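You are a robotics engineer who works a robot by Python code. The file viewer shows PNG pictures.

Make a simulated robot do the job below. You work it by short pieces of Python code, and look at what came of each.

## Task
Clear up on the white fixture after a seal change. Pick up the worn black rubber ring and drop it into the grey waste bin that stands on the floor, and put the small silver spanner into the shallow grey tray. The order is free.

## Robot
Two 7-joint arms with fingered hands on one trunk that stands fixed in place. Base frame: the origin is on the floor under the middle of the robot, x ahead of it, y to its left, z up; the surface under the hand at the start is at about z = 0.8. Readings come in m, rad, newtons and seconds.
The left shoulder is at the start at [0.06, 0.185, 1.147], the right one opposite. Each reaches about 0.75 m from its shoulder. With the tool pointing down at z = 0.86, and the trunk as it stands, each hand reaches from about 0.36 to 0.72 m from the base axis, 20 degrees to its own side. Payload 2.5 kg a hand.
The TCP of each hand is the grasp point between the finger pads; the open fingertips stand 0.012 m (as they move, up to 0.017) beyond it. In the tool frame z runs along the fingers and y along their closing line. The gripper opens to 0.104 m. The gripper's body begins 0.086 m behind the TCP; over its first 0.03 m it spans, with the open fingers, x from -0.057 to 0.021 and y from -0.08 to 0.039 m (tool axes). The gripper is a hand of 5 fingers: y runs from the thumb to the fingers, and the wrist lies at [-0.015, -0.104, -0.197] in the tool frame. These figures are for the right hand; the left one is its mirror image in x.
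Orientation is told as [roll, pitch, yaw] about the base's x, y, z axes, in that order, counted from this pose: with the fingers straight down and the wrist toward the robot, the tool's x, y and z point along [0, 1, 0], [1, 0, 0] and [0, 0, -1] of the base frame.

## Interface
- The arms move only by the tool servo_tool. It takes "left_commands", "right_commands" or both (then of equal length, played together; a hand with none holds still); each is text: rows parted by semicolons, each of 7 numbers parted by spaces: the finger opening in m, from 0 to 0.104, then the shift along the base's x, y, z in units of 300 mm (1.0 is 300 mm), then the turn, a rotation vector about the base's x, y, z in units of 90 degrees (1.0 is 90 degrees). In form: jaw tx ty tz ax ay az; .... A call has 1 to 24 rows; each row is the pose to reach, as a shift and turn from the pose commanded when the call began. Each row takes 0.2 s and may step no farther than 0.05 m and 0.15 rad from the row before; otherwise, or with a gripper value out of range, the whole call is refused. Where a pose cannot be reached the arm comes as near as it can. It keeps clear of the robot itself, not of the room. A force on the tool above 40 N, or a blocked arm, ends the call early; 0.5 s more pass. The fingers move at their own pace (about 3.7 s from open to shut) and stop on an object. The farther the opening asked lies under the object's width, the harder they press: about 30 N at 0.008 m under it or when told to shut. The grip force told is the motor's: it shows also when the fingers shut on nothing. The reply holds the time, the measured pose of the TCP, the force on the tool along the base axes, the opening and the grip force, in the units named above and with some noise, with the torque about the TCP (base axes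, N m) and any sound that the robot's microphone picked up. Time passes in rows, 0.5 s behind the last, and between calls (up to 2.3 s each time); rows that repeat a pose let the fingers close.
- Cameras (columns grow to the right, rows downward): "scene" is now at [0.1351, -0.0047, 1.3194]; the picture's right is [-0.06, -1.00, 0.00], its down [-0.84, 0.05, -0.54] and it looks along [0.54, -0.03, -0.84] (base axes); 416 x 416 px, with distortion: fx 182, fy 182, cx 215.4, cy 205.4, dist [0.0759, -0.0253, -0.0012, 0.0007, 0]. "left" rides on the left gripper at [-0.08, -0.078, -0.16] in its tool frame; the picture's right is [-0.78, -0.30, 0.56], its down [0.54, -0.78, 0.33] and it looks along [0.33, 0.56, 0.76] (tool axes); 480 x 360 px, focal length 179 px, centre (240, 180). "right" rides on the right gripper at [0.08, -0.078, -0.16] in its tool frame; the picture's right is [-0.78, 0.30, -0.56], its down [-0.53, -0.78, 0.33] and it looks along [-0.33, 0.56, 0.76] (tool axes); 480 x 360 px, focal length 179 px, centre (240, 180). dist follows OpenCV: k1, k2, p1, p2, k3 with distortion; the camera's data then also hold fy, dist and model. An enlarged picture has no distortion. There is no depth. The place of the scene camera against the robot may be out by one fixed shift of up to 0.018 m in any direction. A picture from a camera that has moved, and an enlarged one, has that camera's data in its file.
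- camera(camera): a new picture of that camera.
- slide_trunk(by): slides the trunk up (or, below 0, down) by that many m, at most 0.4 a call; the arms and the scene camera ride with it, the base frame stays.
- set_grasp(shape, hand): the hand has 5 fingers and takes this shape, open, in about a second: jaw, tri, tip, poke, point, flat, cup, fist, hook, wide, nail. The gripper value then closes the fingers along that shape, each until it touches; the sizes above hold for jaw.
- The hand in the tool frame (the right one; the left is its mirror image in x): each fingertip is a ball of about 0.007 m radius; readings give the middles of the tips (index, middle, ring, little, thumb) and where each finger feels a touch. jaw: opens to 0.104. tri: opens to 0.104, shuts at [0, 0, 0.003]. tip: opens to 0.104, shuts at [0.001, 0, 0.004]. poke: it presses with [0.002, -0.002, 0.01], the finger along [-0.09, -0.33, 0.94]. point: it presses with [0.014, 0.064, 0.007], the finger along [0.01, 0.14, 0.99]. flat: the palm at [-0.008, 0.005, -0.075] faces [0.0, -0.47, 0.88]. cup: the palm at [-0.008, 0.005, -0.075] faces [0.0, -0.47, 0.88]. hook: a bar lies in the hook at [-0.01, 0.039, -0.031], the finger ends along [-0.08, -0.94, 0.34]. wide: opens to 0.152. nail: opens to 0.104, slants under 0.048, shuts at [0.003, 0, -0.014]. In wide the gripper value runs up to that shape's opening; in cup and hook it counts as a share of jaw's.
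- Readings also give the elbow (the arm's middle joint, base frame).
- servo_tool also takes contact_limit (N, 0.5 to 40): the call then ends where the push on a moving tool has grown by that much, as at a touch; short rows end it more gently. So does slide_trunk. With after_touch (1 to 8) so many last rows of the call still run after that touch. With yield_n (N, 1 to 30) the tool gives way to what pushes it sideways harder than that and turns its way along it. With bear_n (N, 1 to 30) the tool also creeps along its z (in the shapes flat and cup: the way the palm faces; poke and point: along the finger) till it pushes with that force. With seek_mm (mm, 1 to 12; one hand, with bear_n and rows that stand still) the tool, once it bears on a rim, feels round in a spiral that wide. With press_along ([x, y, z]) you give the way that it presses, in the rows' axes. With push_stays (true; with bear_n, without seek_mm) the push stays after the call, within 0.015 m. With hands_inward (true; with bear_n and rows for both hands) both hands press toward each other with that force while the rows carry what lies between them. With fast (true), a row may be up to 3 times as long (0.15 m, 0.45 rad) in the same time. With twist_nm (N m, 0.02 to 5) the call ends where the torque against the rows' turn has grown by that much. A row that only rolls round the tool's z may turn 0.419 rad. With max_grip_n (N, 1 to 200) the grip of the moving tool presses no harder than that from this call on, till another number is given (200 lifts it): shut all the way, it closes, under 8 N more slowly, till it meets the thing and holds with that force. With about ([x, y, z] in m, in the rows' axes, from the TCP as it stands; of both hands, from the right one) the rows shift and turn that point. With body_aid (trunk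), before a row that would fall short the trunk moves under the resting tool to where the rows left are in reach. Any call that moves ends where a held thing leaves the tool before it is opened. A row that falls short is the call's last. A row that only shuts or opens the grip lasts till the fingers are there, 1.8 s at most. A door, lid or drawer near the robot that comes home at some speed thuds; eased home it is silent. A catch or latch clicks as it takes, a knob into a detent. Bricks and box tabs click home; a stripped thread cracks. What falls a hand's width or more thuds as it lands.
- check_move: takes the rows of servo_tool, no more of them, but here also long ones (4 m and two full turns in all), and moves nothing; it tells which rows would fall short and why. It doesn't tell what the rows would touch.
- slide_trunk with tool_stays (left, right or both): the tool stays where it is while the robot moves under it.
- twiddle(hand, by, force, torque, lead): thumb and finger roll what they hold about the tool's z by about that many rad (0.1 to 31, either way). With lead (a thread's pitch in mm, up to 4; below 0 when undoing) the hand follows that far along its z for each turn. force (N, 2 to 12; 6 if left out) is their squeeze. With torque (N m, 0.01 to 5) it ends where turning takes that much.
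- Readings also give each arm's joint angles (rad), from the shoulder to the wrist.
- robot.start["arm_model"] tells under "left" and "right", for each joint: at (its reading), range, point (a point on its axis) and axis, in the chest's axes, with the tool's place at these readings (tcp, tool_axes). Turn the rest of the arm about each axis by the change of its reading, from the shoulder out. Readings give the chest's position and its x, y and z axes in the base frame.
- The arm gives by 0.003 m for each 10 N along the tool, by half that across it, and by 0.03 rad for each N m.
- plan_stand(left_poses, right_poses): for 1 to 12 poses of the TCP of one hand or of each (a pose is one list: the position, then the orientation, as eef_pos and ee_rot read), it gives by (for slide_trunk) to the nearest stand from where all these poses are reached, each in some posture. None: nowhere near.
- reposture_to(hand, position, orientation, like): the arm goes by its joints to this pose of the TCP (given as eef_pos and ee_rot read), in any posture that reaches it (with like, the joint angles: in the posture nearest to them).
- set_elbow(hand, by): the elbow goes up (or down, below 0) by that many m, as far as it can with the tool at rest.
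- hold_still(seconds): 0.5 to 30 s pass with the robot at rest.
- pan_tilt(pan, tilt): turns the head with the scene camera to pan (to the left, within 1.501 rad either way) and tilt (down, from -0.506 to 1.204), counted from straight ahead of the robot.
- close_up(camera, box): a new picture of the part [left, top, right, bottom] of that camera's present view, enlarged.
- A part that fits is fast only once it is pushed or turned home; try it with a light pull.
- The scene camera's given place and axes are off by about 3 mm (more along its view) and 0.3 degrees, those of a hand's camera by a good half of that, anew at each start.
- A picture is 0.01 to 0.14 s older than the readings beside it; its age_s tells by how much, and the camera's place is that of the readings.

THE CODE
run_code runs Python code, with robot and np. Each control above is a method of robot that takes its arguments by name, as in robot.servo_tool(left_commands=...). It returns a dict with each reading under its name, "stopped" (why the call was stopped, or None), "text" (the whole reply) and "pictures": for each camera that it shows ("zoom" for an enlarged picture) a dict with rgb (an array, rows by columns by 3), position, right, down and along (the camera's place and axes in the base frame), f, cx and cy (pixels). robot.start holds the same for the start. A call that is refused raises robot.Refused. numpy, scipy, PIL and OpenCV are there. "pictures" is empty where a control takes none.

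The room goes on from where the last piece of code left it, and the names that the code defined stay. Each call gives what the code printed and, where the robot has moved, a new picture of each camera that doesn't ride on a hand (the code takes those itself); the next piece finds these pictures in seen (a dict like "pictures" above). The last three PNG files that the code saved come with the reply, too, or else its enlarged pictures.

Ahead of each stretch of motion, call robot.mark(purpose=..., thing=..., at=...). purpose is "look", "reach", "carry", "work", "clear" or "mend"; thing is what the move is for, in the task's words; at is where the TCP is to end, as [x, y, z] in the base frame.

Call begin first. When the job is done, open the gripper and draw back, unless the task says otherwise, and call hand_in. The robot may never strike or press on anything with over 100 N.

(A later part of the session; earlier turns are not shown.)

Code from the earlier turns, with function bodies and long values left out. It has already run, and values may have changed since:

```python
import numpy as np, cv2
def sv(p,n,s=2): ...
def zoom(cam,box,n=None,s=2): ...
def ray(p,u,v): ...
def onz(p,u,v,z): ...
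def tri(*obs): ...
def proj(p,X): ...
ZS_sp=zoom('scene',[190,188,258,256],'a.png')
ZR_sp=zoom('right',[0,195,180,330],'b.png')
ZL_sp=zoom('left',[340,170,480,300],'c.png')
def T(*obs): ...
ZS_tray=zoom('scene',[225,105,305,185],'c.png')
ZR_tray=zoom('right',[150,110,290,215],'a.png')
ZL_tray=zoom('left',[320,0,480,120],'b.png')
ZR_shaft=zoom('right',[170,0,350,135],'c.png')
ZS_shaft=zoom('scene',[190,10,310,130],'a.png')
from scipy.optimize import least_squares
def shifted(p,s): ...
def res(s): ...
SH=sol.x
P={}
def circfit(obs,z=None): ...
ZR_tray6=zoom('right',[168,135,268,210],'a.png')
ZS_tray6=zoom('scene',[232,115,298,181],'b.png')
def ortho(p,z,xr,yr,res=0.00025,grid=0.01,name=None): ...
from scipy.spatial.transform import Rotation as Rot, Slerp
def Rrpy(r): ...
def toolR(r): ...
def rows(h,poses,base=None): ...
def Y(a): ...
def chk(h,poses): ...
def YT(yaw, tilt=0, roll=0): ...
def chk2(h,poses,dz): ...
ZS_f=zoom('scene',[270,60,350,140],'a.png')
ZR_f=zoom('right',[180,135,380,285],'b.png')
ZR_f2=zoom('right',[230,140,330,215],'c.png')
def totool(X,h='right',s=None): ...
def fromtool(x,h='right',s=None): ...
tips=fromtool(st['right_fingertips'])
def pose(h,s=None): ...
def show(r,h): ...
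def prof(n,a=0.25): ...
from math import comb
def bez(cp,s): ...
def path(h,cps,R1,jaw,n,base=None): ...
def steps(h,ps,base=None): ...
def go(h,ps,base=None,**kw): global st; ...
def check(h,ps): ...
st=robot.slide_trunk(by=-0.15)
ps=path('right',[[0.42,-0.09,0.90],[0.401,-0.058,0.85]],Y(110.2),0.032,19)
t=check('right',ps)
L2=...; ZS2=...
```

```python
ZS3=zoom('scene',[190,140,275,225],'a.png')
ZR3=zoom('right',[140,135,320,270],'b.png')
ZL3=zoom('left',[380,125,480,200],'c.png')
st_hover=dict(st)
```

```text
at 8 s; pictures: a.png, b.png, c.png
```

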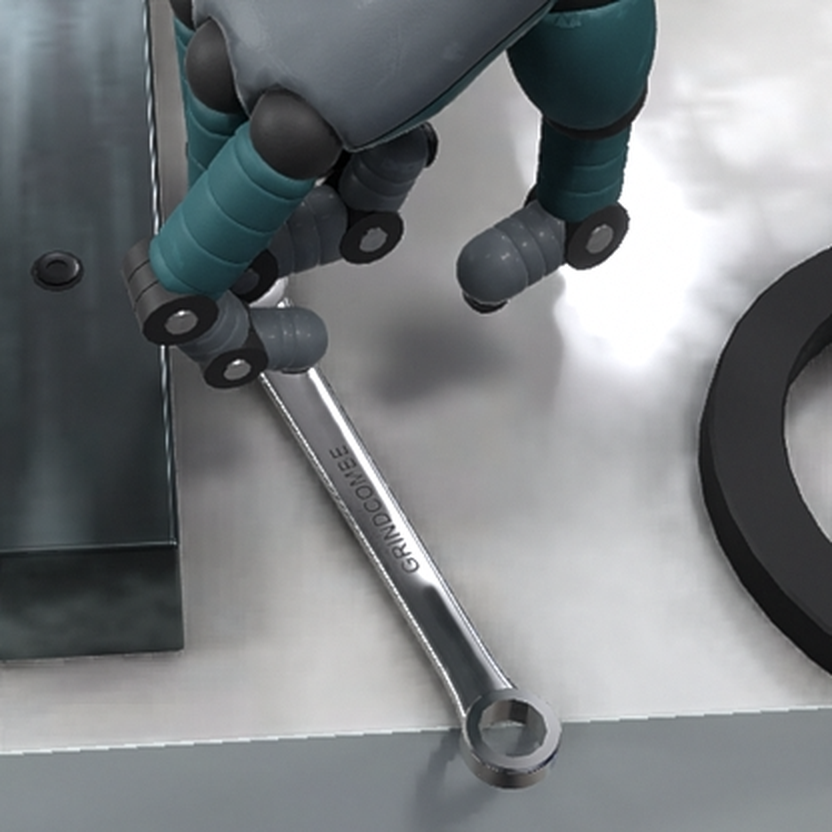

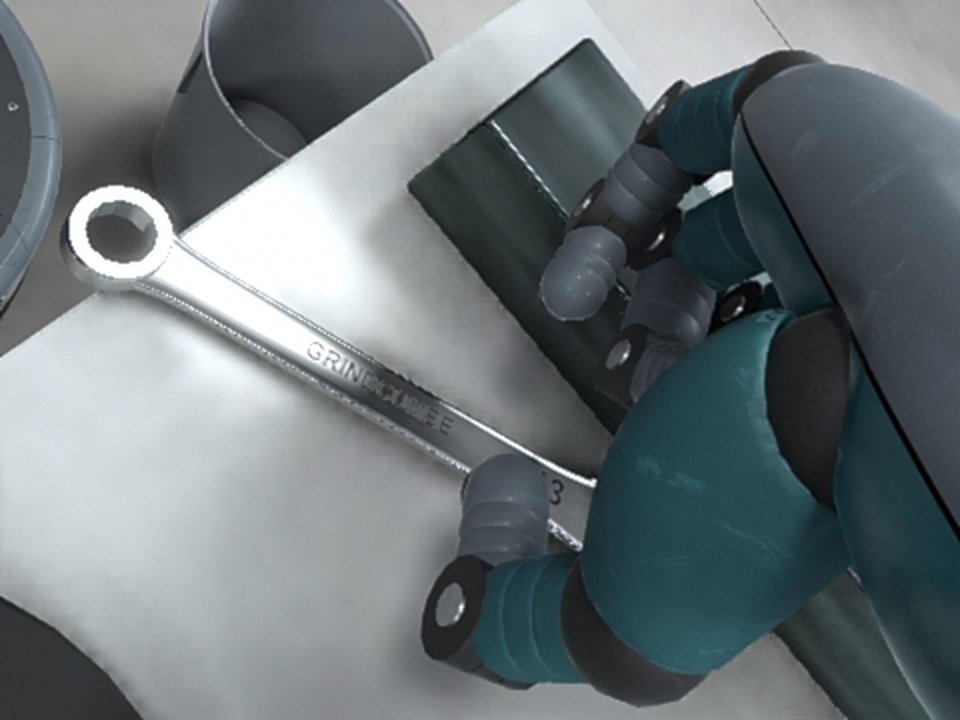

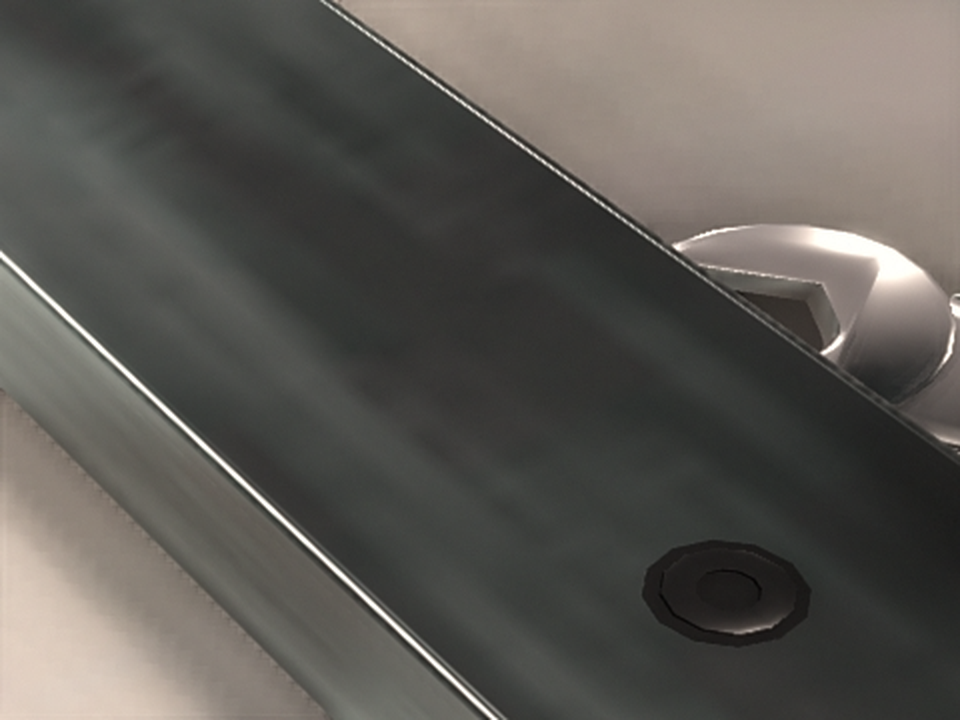

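```python
def corr(p,c,x=None):
    x=CAL if x is None else x
    i={'S':0,'R':6,'L':12}[c]
    M=np.stack([p['right'],p['down'],p['along']],1)
    q=dict(p);q['position']=np.array(p['position'])+M@x[i:i+3]
    M2=M@Rot.from_rotvec(x[i+3:i+6]).as_matrix()
    q['right'],q['down'],q['along']=M2.T
    return q
S_,R_,L_='S','R','L'
obs={
'bolt':[(S_,ZS_sp,122,199),(R_,ZR_sp,120,84),(L_,ZL_sp,650,241),(S_,ZS3,57,269),(L_,ZL3,727,591)],
'13':[(S_,ZS_sp,341,260),(R_,ZR_sp,369,181),(L_,ZL_sp,799,178)],
'tip':[(S_,ZS_sp,285,131),(R_,ZR_sp,429,52),(L_,ZL_sp,645,95)],
'screw':[(S_,ZS_tray,82,199),(R_,ZR_tray,368,80),(L_,ZL_tray,285,359)],
'screw2':[(S_,ZS_shaft,153,774),(R_,ZR_shaft,35,538),(L_,ZL_tray,92,503),(L_,L2,646,48)],
'labelBL':[(S_,ZS_tray,305,591),(R_,ZR_tray,301,517),(L_,ZL_tray,769,526)],
'labelTL':[(S_,ZS_tray,316,548),(R_,ZR_tray,320,499),(L_,ZL_tray,786,485)],
'labelTR':[(S_,ZS_tray6,539,546),(R_,ZR_tray6,485,614),(S_,ZS2,709,170)],
'trayNL':[(S_,ZS_tray,183,518),(R_,ZR_tray,228,398),(L_,ZL_tray,617,547)],
'trayFL':[(S_,ZS_tray,170,291),(R_,ZR_tray,394,197),(L_,ZL_tray,391,374)],
'trayFR':[(S_,ZS_tray,603,298),(L_,ZL_tray,920,37)],
'trayNR':[(S_,ZS_tray,661,527),(R_,ZR_tray,580,667)],
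'ringend':[(S_,ZS_sp,554,655),(R_,ZR_sp,190,633),(S_,ZS3,513,728),(R_,ZR3,120,232)],
'railc':[(S_,ZS_sp,23,502),(L_,ZL_sp,802,537),(R_,ZR3,587,38)],
'railc_in':[(S_,ZS_sp,240,491),(S_,ZS3,177,543),(R_,ZR3,490,120)],
'railc_bot':[(S_,ZS_sp,244,568),(S_,ZS3,184,650),(R_,ZR3,407,187)],
'G':[(S_,ZS_sp,462,484),(S_,ZS3,410,567),(R_,ZR3,315,351)],
'E':[(S_,ZS_sp,393,360),(S_,ZS3,338,453),(R_,ZR3,446,425)],
'idxPIP':[(S_,ZS3,180,321),(R_,ZR3,656,112)],
'idxDIP':[(S_,ZS3,236,368),(R_,ZR3,584,205)],
'midDIP':[(S_,ZS3,372,238),(R_,ZR3,620,352)],
'midPIP':[(S_,ZS3,243,279),(R_,ZR3,656,240)],
'thIP':[(S_,ZS3,598,237),(R_,ZR3,451,605)],
}
tp=fromtool(st_hover['right_fingertips'],s=st_hover)
known=[(tp[0],[(S_,ZS3,297,338),(R_,ZR3,574,287)]),(tp[4],[(S_,ZS3,491,270),(R_,ZR3,507,493)]),(tips[0],[(S_,ZS_f,162,418),(R_,ZR_f2,172,305)]),(tips[4],[(S_,ZS_f,333,748),(R_,ZR_f,168,640)])]
def solvept(o,x):
    A=np.zeros((3,3));b=np.zeros(3)
    rs=[ray(corr(p,c,x),u/2,v/2) for c,p,u,v in o]
    for oo,d in rs:
        M=np.eye(3)-np.outer(d,d);A+=M;b+=M@oo
    X=np.linalg.solve(A,b)
    return X,np.concatenate([(np.eye(3)-np.outer(d,d))@(X-oo) for oo,d in rs])
sig=np.array([0.011]*3+[0.004]*3+([0.002,0.002,0.003]+[0.0025]*3)*2)
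def res(x):
    out=[x/sig]
    for k,o in obs.items(): out.append(solvept(o,x)[1]/0.0007)
    for X,o in known:
        for c,p,u,v in o:
            oo,d=ray(corr(p,c,x),u/2,v/2);out.append((np.eye(3)-np.outer(d,d))@(X-oo)/0.0015)
    return np.concatenate(out)
sol=least_squares(res,np.zeros(18),x_scale=sig);CAL=sol.x;print(CAL.reshape(3,6),np.sqrt(np.mean(sol.fun**2)))
for k,o in obs.items():
    X,e=solvept(o,CAL);P[k]=X;print(k,X,np.abs(e).max().round(4), totool(X) if k[:2] in('id','mi','th') else '')
for X,o in known:
    for c,p,u,v in o: print(c,proj(corr(p,c),X)*2,u,v)
```

```text
[[ 0.0058  0.015   0.0142 -0.0016  0.0057  0.005 ]
 [ 0.0006  0.002  -0.0044  0.0016 -0.002  -0.0011]
 [ 0.0012  0.0008 -0.0008 -0.0001  0.003  -0.0009]] 0.38265100513127026
bolt [0.4288 0.0145 0.8448] 0.0004 
13 [ 0.4318 -0.0392  0.8052] 0.0003 
tip [ 0.4734 -0.0268  0.8055] 0.0005 
screw [ 0.7647 -0.1205  0.8734] 0.0002 
screw2 [ 0.7645 -0.0405  0.874 ] 0.0007 
labelBL [ 0.6237 -0.1888  0.8109] 0.0003 
labelTL [ 0.6241 -0.1887  0.8303] 0.0003 
labelTR [ 0.6171 -0.2582  0.8309] 0.0001 
trayNL [ 0.633  -0.1425  0.8396] 0.0006 
trayFL [ 0.7528 -0.1545  0.8414] 0.0004 
trayFR [ 0.7367 -0.3161  0.8426] 0.0002 
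trayNR [ 0.6159 -0.3049  0.841 ] 0.0002 
ringend [ 0.3194 -0.0807  0.8096] 0.0004 
railc [0.3497 0.0383 0.843 ] 0.0008 
railc_in [ 0.3495 -0.0098  0.8441] 0.0004 
railc_bot [ 0.3492 -0.01    0.802 ] 0.0002 
G [ 0.3656 -0.0638  0.8068] 0.0002 
E [ 0.4008 -0.0501  0.8065] 0.0001 
idxPIP [ 0.3702 -0.0128  0.8883] 0.0001 [ 0.0118  0.0518 -0.0405]
idxDIP [ 0.3767 -0.024   0.8665] 0.0001 [ 0.0095  0.039  -0.0188]
midDIP [ 0.3984 -0.0537  0.8804] 0.0001 [-0.0006  0.0037 -0.0328]
midPIP [ 0.3901 -0.0263  0.8787] 0.0001 [-0.0023  0.0323 -0.0311]
thIP [ 0.4068 -0.1046  0.8689] 0.0001 [ 0.0089 -0.047  -0.0214]
S [[286.8562 338.1106]] 297 338
R [[577.5897 289.7295]] 574 287
S [[487.0882 267.3325]] 491 270
R [[509.5063 498.6546]] 507 493
S [[160.1531 417.2319]] 162 418
R [[169.9405 300.6706]] 172 305
S [[330.5427 748.7091]] 333 748
R [[161.9734 631.8875]] 168 640
at 8 s; pictures: none, as the robot has not moved
```

```python
ax=(P['13']-P['ringend'])[:2];ax/=np.linalg.norm(ax);nrm=np.array([-ax[1],ax[0]])
print(np.degrees(np.arctan2(ax[1],ax[0])))
g=P['ringend'][:2]+0.083*ax
tgt=np.r_[g-0.016*nrm,0.808];print(g,tgt)
robot.mark(purpose='reach',thing='small silver spanner',at=tgt.tolist())
p0,r0=pose('right')
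ps=[]
for f,z in zip([0.35,0.7,1,1,1,1,1,1,1,1,1],[0.8455,0.842,0.838,0.833,0.828,0.823,0.819,0.816,0.8135,0.811,0.8085]):
    ps.append((0.056,np.r_[p0[:2]+f*(tgt[:2]-p0[:2]),z],Y(110.2)))
go('right',ps,contact_limit=3)
ZS4=zoom('scene',[190,140,275,225],'a.png')
ZR4=zoom('right',[120,135,320,285],'b.png')
```

```text
20.265898752603746
[ 0.3972 -0.0519] [ 0.4028 -0.0669  0.808 ]
stopped: None
clock: 10.5
right_eef_pos: [0.4028, -0.0676, 0.8068]
right_ee_rot: [-0.002, 0.002, 1.923]
right_ft_force: [0.1, 1.0, 0.3]
right_wrist_torque: [0.0, 0.02, 0.02]
right_gripper_width: 0.0553
right_gripper_force: 0.1
right_shape: nail
right_fingertips: [[-0.0001, 0.035, -0.0085], [-0.0088, -0.0028, -0.0465], [-0.0253, -0.0072, -0.0552], [-0.0355, -0.0086, -0.0624], [0.0005, -0.0363, -0.0096]]
right_joint angles: [1.065, 0.534, -0.766, 1.628, 1.688, -1.73, -0.935]
right_elbow: [0.2764, -0.3126, 0.8916]
right joints allow a turn about the tool's z of: [4.014, -2.269]
trunk travel left (down, up): [-0.552, 0.298]
chest position: [0.0032, 0.0003, 0.9974]
chest axes: [[1.0, 0.0, -0.0041], [0.0, 1.0, -0.0005], [0.0041, 0.0005, 1.0]]
head pan, tilt: [-0.059, 0.993]
at 10 s; pictures: scene, a.png, b.png
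```

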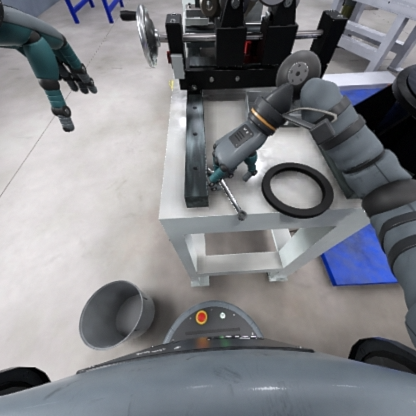

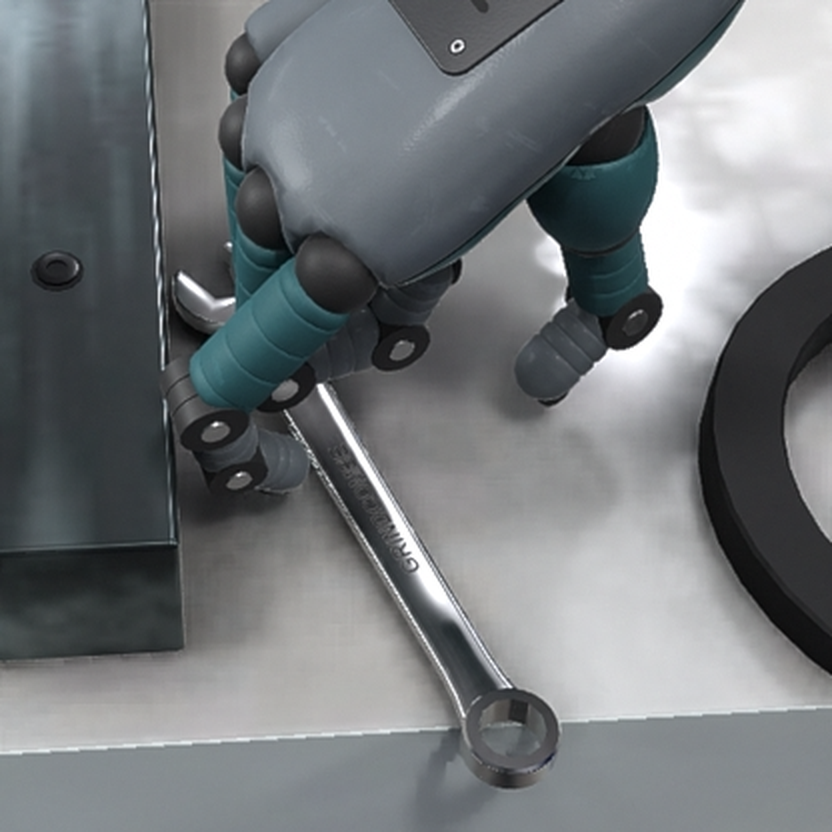

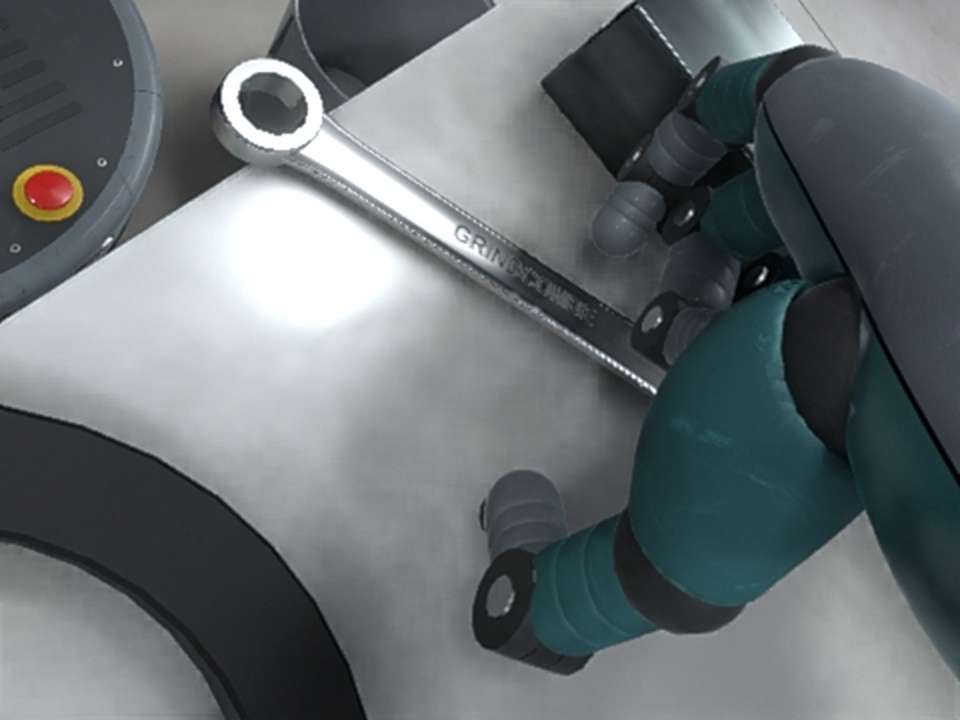

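```python
for k,o in {'idxPIP':[(S_,ZS4,214,431),(R_,ZR4,700,85)],'idxDIP':[(S_,ZS4,238,480),(R_,ZR4,634,162)],'midPIP':[(S_,ZS4,284,388),(R_,ZR4,685,214)],'thIP':[(S_,ZS4,635,320),(R_,ZR4,501,596)],'ringend':[(S_,ZS4,513,728),(R_,ZR4,272,103)],'G':[(S_,ZS4,410,567),(R_,ZR4,464,234)],'rail':[(S_,ZS4,177,543),(R_,ZR4,637,4)],'railb':[(S_,ZS4,184,650),(R_,ZR4,541,84)]}.items():
    X,e=solvept(o,CAL);print(k,X,np.abs(e).max().round(4),totool(X))
print(fromtool(st['right_fingertips']))
```

```text
idxPIP [ 0.373  -0.0192  0.8507] 0.0002 [ 0.0112  0.0556 -0.044 ]
idxDIP [ 0.3791 -0.0248  0.825 ] 0.0004 [ 0.0074  0.0483 -0.0183]
midPIP [ 0.3936 -0.0362  0.8389] 0.0005 [-0.0023  0.0326 -0.0322]
thIP [ 0.4155 -0.1216  0.8316] 0.0005 [ 0.0067 -0.0551 -0.0247]
ringend [ 0.3194 -0.0814  0.8093] 0.0005 [ 0.083   0.0159 -0.0027]
G [ 0.3659 -0.064   0.8062] 0.0002 [0.0333 0.0161 0.0005]
rail [ 0.3498 -0.01    0.8431] 0.0001 [ 0.0299  0.0723 -0.0365]
railb [ 0.3496 -0.0104  0.8011] 0.0002 [0.0303 0.072  0.0054]
[[ 0.3908 -0.0347  0.8152]
 [ 0.4119 -0.0671  0.8533]
 [ 0.4289 -0.0656  0.8621]
 [ 0.4389 -0.0634  0.8693]
 [ 0.4148 -0.1018  0.8165]]
at 10 s; pictures: none, as the robot has not moved
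```

```python
p0,r0=pose('right')
n3=np.r_[nrm,0]
robot.mark(purpose='reach',thing='small silver spanner',at=(p0-0.005*n3+[0,0,-0.008]).tolist())
ps=[(0.056,p0-a*n3+[0,0,-b],r0) for a,b in [(0.0025,0.001),(0.004,0.003),(0.0048,0.005),(0.005,0.0065),(0.005,0.0075),(0.005,0.0085),(0.005,0.0095),(0.005,0.0105)]]
go('right',ps,contact_limit=2.5)
ZS5=zoom('scene',[190,140,275,225],'a.png')
ZR5=zoom('right',[120,135,320,285],'b.png')
```

```text
stopped: stopped in row 8 (right hand): the force on the tool changed by as much as was asked; the commanded pose now lies on the row's line, as far along as the tool got
clock: 12.8
right_eef_pos: [0.4047, -0.0711, 0.8008]
right_ee_rot: [-0.002, 0.004, 1.923]
right_ft_force: [-0.4, -1.3, 1.6]
right_wrist_torque: [0.0, -0.01, -0.05]
right_gripper_width: 0.0551
right_gripper_force: 0.1
right_shape: nail
right_fingertips: [[-0.0001, 0.035, -0.0085], [-0.0088, -0.0028, -0.0465], [-0.0253, -0.0072, -0.0552], [-0.0355, -0.0086, -0.0624], [0.0005, -0.0363, -0.0096]]
right_touch: [[0.0024, 0.0339, 0.0002], -, -, -, [-0.0033, -0.033, 0.0001]]
right_joint angles: [1.047, 0.543, -0.768, 1.618, 1.677, -1.723, -0.963]
right_elbow: [0.2733, -0.3129, 0.8901]
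right joints allow a turn about the tool's z of: [4.014, -2.269]
trunk travel left (down, up): [-0.551, 0.299]
chest position: [0.003, 0.0003, 0.9974]
chest axes: [[1.0, 0.0, -0.0039], [0.0, 1.0, -0.0005], [0.0039, 0.0005, 1.0]]
head pan, tilt: [-0.059, 0.993]
stopped in row 8 (right hand): the force on the tool changed by as much as was asked; the commanded pose now lies on the row's line, as far along as the tool got
at 13 s; pictures: scene, a.png, b.png
```

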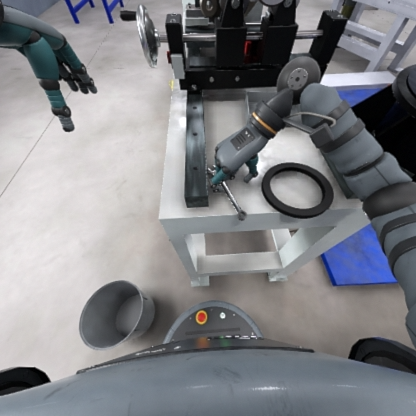

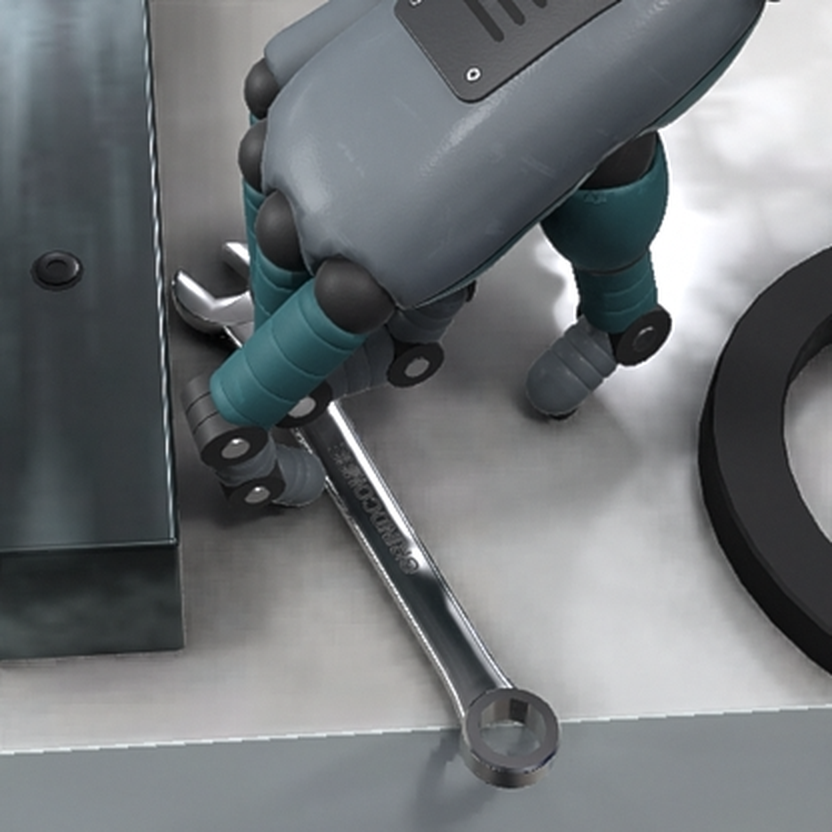

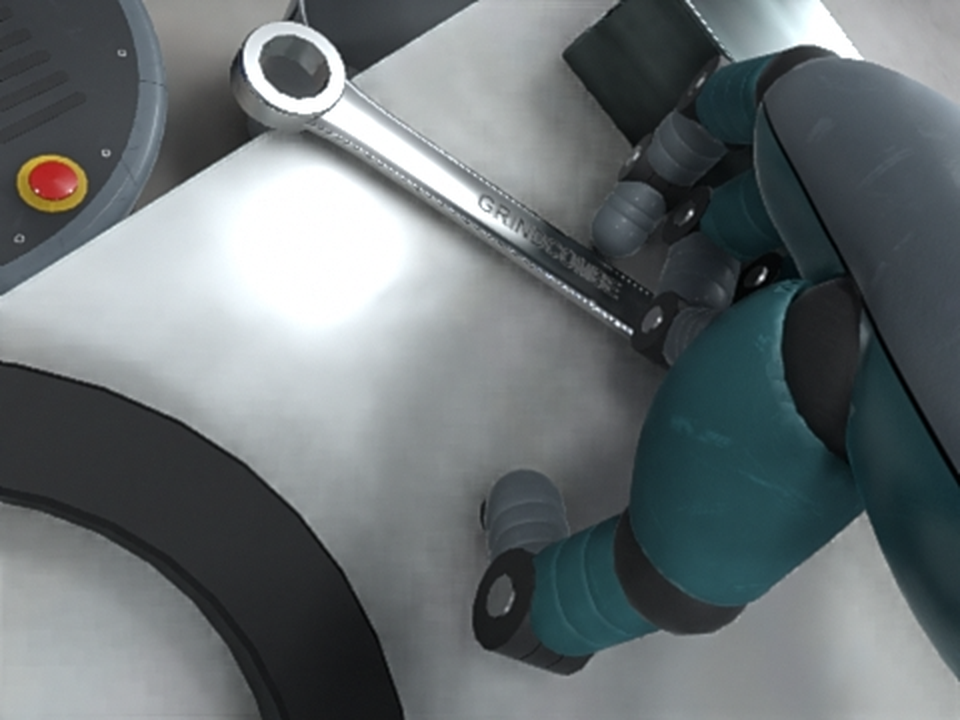

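```python
p0,r0=pose('right')
robot.mark(purpose='reach',thing='small silver spanner',at=(p0+[0,0,-0.005]).tolist())
ps=[(j,p0+[0,0,-b],r0) for j,b in [(0.052,0.0015),(0.048,0.003),(0.044,0.004)]]
go('right',ps,max_grip_n=5)
ZS5=zoom('scene',[190,140,275,225],'a.png')
ZR5=zoom('right',[200,150,320,240],'b.png')
```

```text
stopped: None
clock: 13.8
right_eef_pos: [0.4041, -0.0704, 0.7976]
right_ee_rot: [-0.004, 0.0, 1.923]
right_ft_force: [-0.6, 1.3, 3.7]
right_wrist_torque: [0.03, -0.01, -0.03]
right_gripper_width: 0.0528
right_gripper_force: 4.7
right_shape: nail
right_fingertips: [[0.001, 0.0301, -0.0096], [-0.009, -0.0031, -0.054], [-0.0249, -0.008, -0.0612], [-0.0364, -0.0078, -0.0674], [0.0006, -0.0297, -0.0111]]
right_touch: [[0.0048, 0.0274, -0.0028], -, -, -, -]
right_joint angles: [1.038, 0.545, -0.768, 1.623, 1.676, -1.716, -0.967]
right_elbow: [0.2728, -0.3134, 0.8893]
right joints allow a turn about the tool's z of: [4.014, -2.269]
trunk travel left (down, up): [-0.551, 0.299]
chest position: [0.0028, 0.0006, 0.9974]
chest axes: [[1.0, 0.0001, -0.0037], [-0.0001, 1.0, -0.0007], [0.0037, 0.0007, 1.0]]
head pan, tilt: [-0.059, 0.993]
at 16 s; pictures: scene, a.png, b.png
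```

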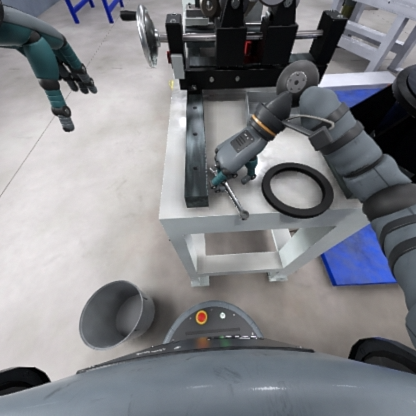

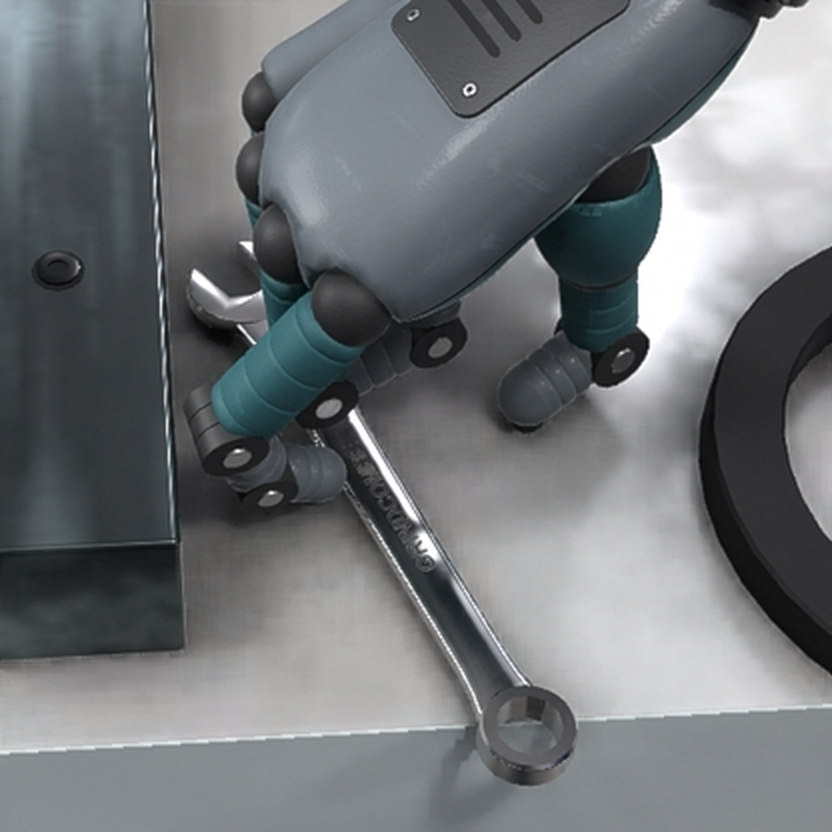

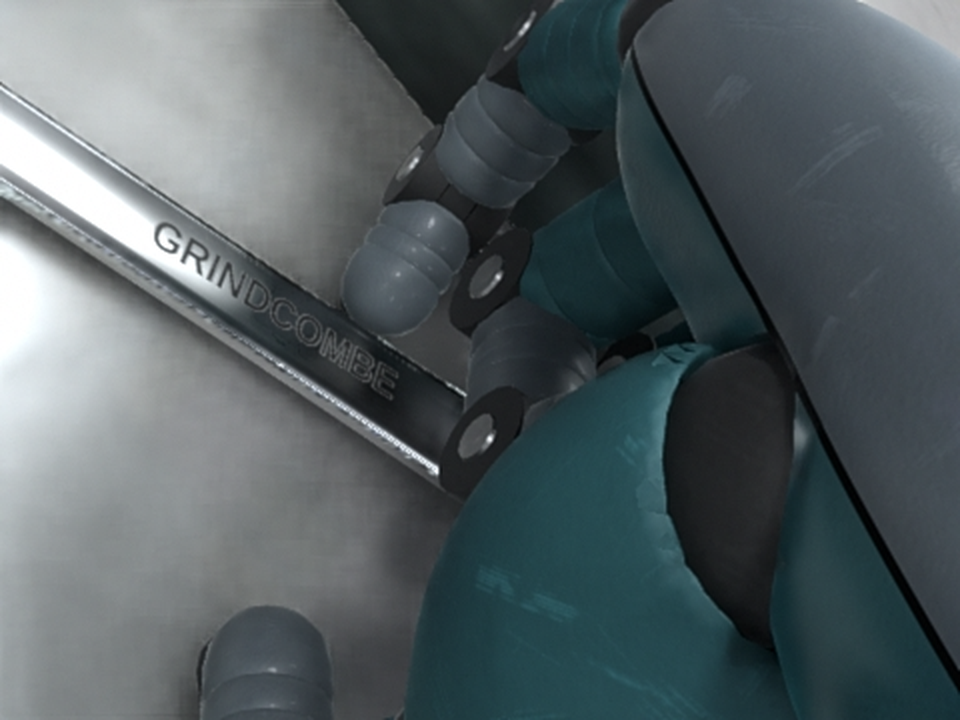

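```python
p0,r0=pose('right')
ps=[(j,p0+[0,0,-b],r0) for j,b in [(0.040,0.0003),(0.036,0.0007),(0.032,0.0011),(0.028,0.0015),(0.024,0.0019),(0.024,0.0022),(0.024,0.0022)]]
go('right',ps,max_grip_n=8,bear_n=3)
ZS5=zoom('scene',[190,140,275,225],'a.png')
ZR5=zoom('right',[180,150,320,255],'b.png')
```

```text
stopped: None
clock: 20.1
right_eef_pos: [0.4048, -0.0714, 0.7916]
right_ee_rot: [-0.004, 0.0, 1.925]
right_ft_force: [0.8, -0.1, 5.6]
right_wrist_torque: [0.07, 0.05, -0.01]
right_gripper_width: 0.0188
right_gripper_force: 1.2
right_shape: nail
right_fingertips: [[0.003, 0.0138, -0.0158], [-0.0084, -0.0031, -0.0555], [-0.0239, -0.0056, -0.0649], [-0.0369, -0.0064, -0.069], [0.0032, -0.0154, -0.0161]]
right_touch: [[0.0056, 0.0169, -0.0085], -, -, -, [0.0027, -0.0166, -0.008]]
right_joint angles: [1.025, 0.546, -0.771, 1.621, 1.667, -1.709, -0.979]
right_elbow: [0.2738, -0.3135, 0.8836]
right joints allow a turn about the tool's z of: [3.491, -2.269]
trunk travel left (down, up): [-0.551, 0.299]
chest position: [0.0039, 0.0008, 0.9964]
chest axes: [[1.0, -0.0001, -0.0035], [0.0001, 1.0, -0.0005], [0.0035, 0.0005, 1.0]]
head pan, tilt: [-0.059, 0.993]
at 20 s; pictures: scene, a.png, b.png
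```

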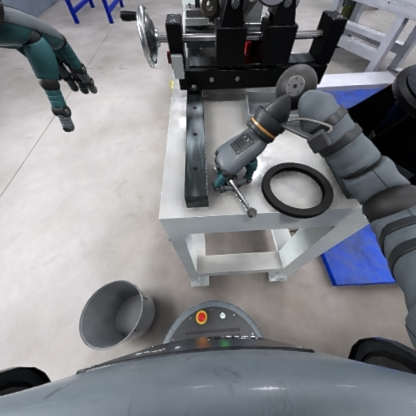

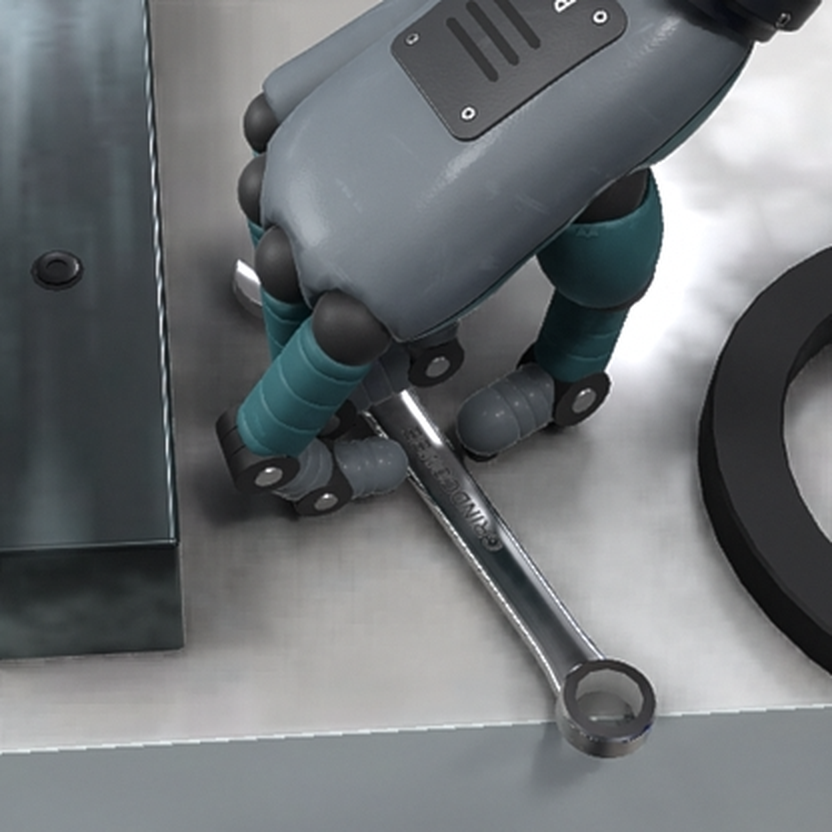

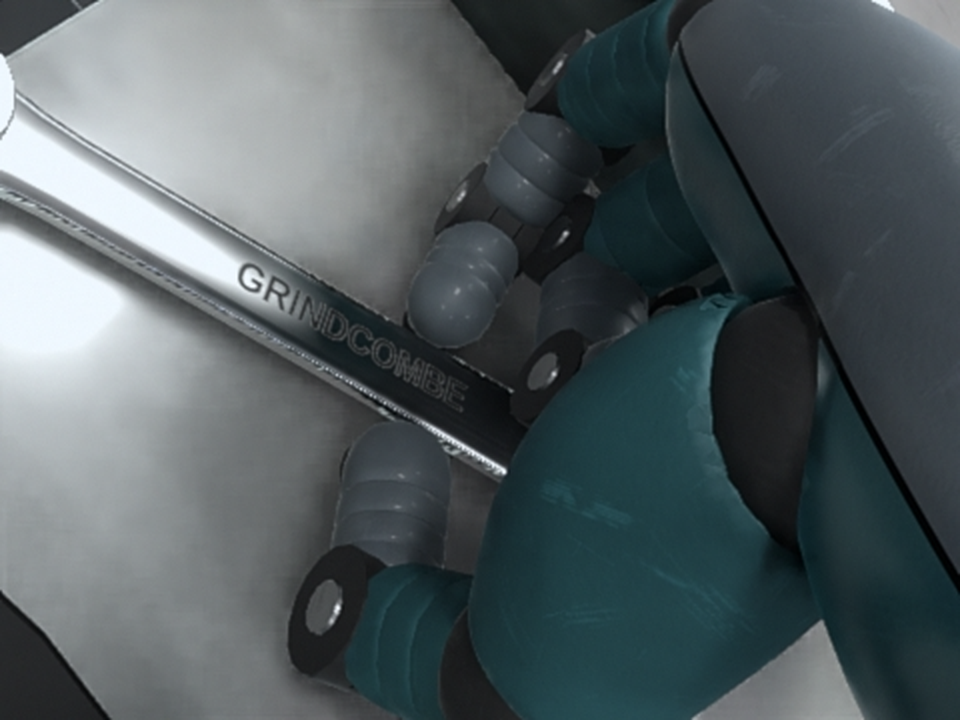

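```python
p0,r0=pose('right')
go('right',[(0.0,p0,r0)]*3,max_grip_n=5,bear_n=3)
ZS5=zoom('scene',[190,140,275,225],'a.png')
ZR5=zoom('right',[180,150,320,255],'b.png')
```

```text
stopped: None
clock: 21.2
right_eef_pos: [0.4044, -0.0707, 0.7926]
right_ee_rot: [-0.004, 0.0, 1.923]
right_ft_force: [1.1, 0.8, 4.9]
right_mean force: [0.13, 0.58, 3.51]
right_wrist_torque: [0.04, 0.05, -0.01]
right_gripper_width: 0.0114
right_gripper_force: 4.5
right_shape: nail
right_fingertips: [[0.0024, 0.011, -0.0146], [-0.0091, -0.0032, -0.0565], [-0.0248, -0.0053, -0.064], [-0.0369, -0.0064, -0.069], [0.0024, -0.0131, -0.0161]]
right_touch: [[0.0041, 0.0116, -0.0101], -, -, -, [0.0028, -0.007, -0.0137]]
right_joint angles: [1.028, 0.545, -0.771, 1.618, 1.667, -1.709, -0.979]
right_elbow: [0.2738, -0.3135, 0.8836]
right joints allow a turn about the tool's z of: [3.491, -2.269]
trunk travel left (down, up): [-0.551, 0.299]
chest position: [0.0041, 0.001, 0.9963]
chest axes: [[1.0, 0.0001, -0.0037], [-0.0001, 1.0, -0.0007], [0.0037, 0.0007, 1.0]]
head pan, tilt: [-0.059, 0.993]
at 21 s; pictures: scene, a.png, b.png
```

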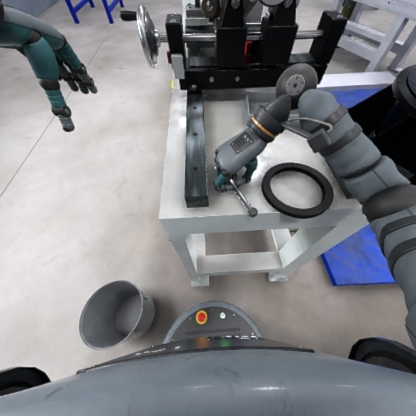

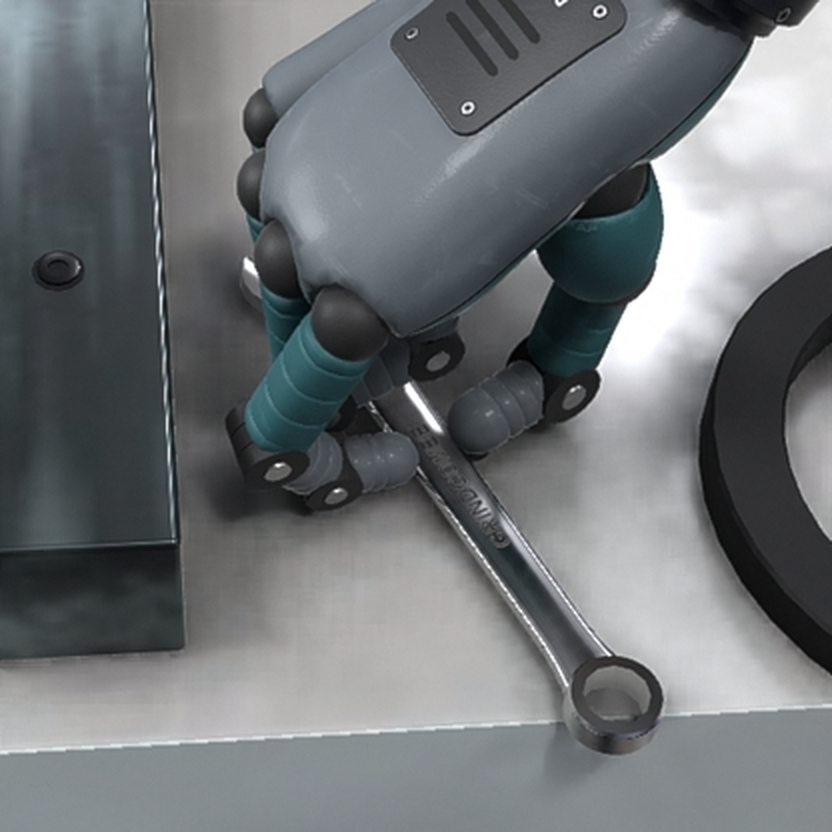

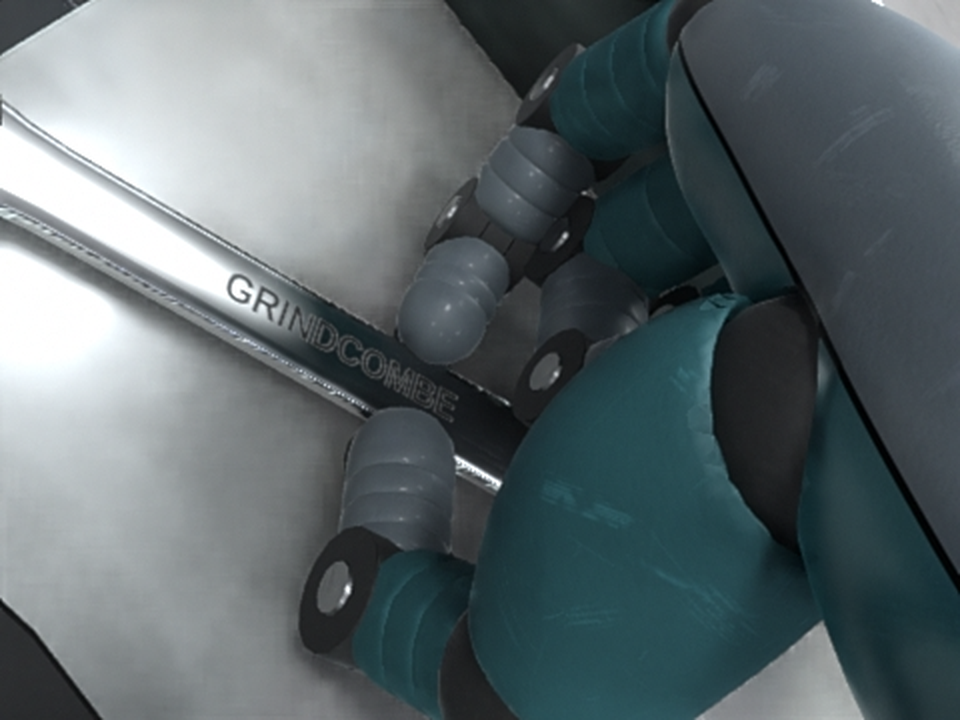

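```python
robot.mark(purpose='carry',thing='small silver spanner',at=[0.686,-0.229,0.802])
p0,r0=pose('right')
go('right',[(0.0,p0+[0,0,z],r0) for z in (0.004,0.011,0.019,0.026)])
ZS6=zoom('scene',[190,130,275,215],'a.png')
ZR6=zoom('right',[110,120,330,285],'b.png')
```

```text
stopped: None
clock: 22.5
right_eef_pos: [0.4039, -0.0721, 0.8188]
right_ee_rot: [-0.002, 0.002, 1.923]
right_ft_force: [0.4, 0.8, 0.3]
right_wrist_torque: [0.03, 0.04, 0.02]
right_gripper_width: 0.0101
right_gripper_force: 5.4
right_shape: nail
right_fingertips: [[0.0024, 0.011, -0.0146], [-0.0091, -0.0032, -0.0565], [-0.0248, -0.0053, -0.064], [-0.0364, -0.0057, -0.069], [0.0024, -0.0131, -0.0156]]
right_touch: [[0.0021, 0.0048, -0.0125], -, -, -, [-0.0012, -0.0073, -0.0075]]
right_joint angles: [1.082, 0.538, -0.752, 1.621, 1.702, -1.751, -0.932]
right_elbow: [0.278, -0.3124, 0.8963]
right joints allow a turn about the tool's z of: [4.189, -2.094]
trunk travel left (down, up): [-0.551, 0.299]
chest position: [0.0045, 0.0004, 0.9961]
chest axes: [[1.0, 0.0, -0.0042], [0.0, 1.0, -0.0005], [0.0042, 0.0005, 1.0]]
head pan, tilt: [-0.059, 0.993]
at 22 s; pictures: scene, a.png, b.png
```

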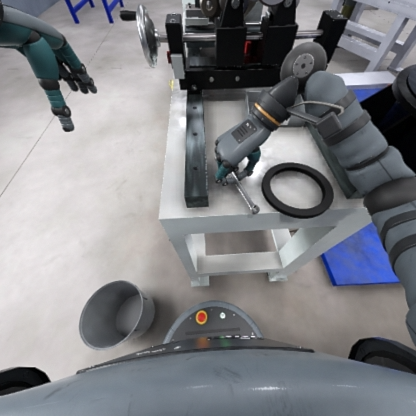

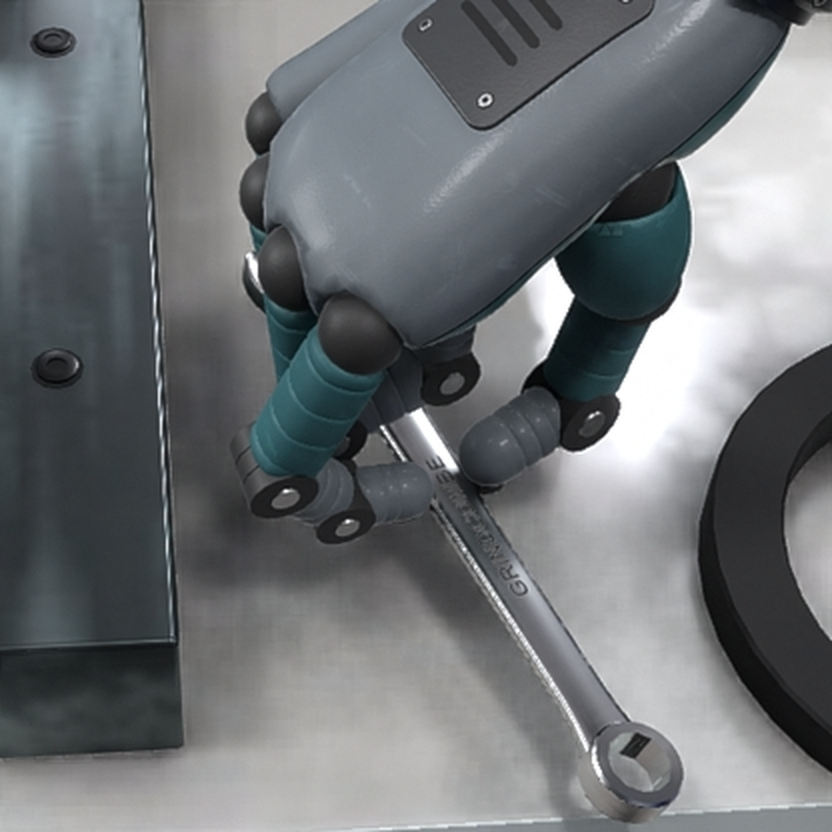

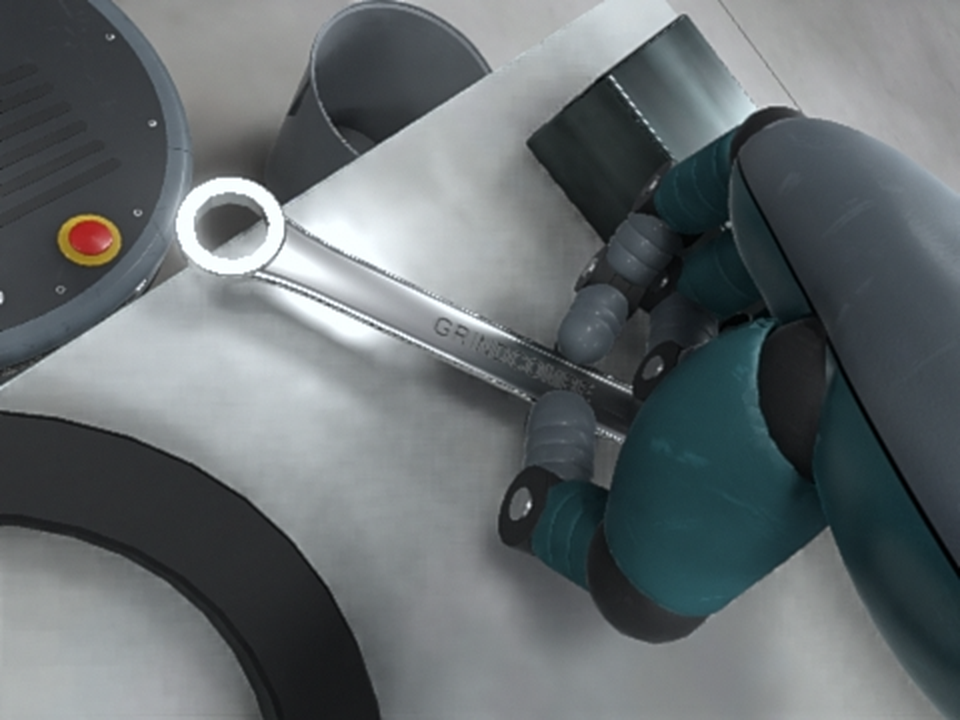

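```python
Q={}
for k,o in {'ringend':[(S_,ZS6,636,768),(R_,ZR6,231,226)],'G':[(S_,ZS6,518,588),(R_,ZR6,442,327)],'E':[(S_,ZS6,434,464),(R_,ZR6,586,389)],'thIP':[(S_,ZS6,592,423),(R_,ZR6,521,505)],'idxPIP':[(S_,ZS6,285,498),(R_,ZR6,652,190)],'thMCP':[(S_,ZS6,632,285),(R_,ZR6,650,580)]}.items():
    X,e=solvept(o,CAL);Q[k]=totool(X);print(k,X,np.abs(e).max().round(4),totool(X))
d=Q['E']-Q['ringend'];print(d,np.linalg.norm(d),np.linalg.norm(P['E']-P['ringend']))
ortho(corr(ZR_tray6,'R'),0.841,(0.60,0.78),(-0.34,-0.12),name='b.png');
ZL6=zoom('left',[400,125,480,185],'c.png')
```

```text
ringend [ 0.3267 -0.1074  0.8195] 0.0 [ 0.0846 -0.0065 -0.0008]
G [ 0.372  -0.0878  0.8255] 0.0002 [ 0.0354 -0.0037 -0.0067]
E [ 0.4056 -0.0721  0.8308] 0.0 [-0.0016 -0.0006 -0.012 ]
thIP [ 0.4079 -0.1084  0.8396] 0.0001 [ 0.0088 -0.0355 -0.0207]
idxPIP [ 0.3791 -0.0347  0.8527] 0.0 [ 0.0103  0.0436 -0.034 ]
thMCP [ 0.4224 -0.1145  0.8693] 0.0007 [-0.0029 -0.0463 -0.0504]
[-0.0862  0.0059 -0.0112] 0.08712746143035065 0.08701394948104973
at 22 s; pictures: b.png, c.png
```

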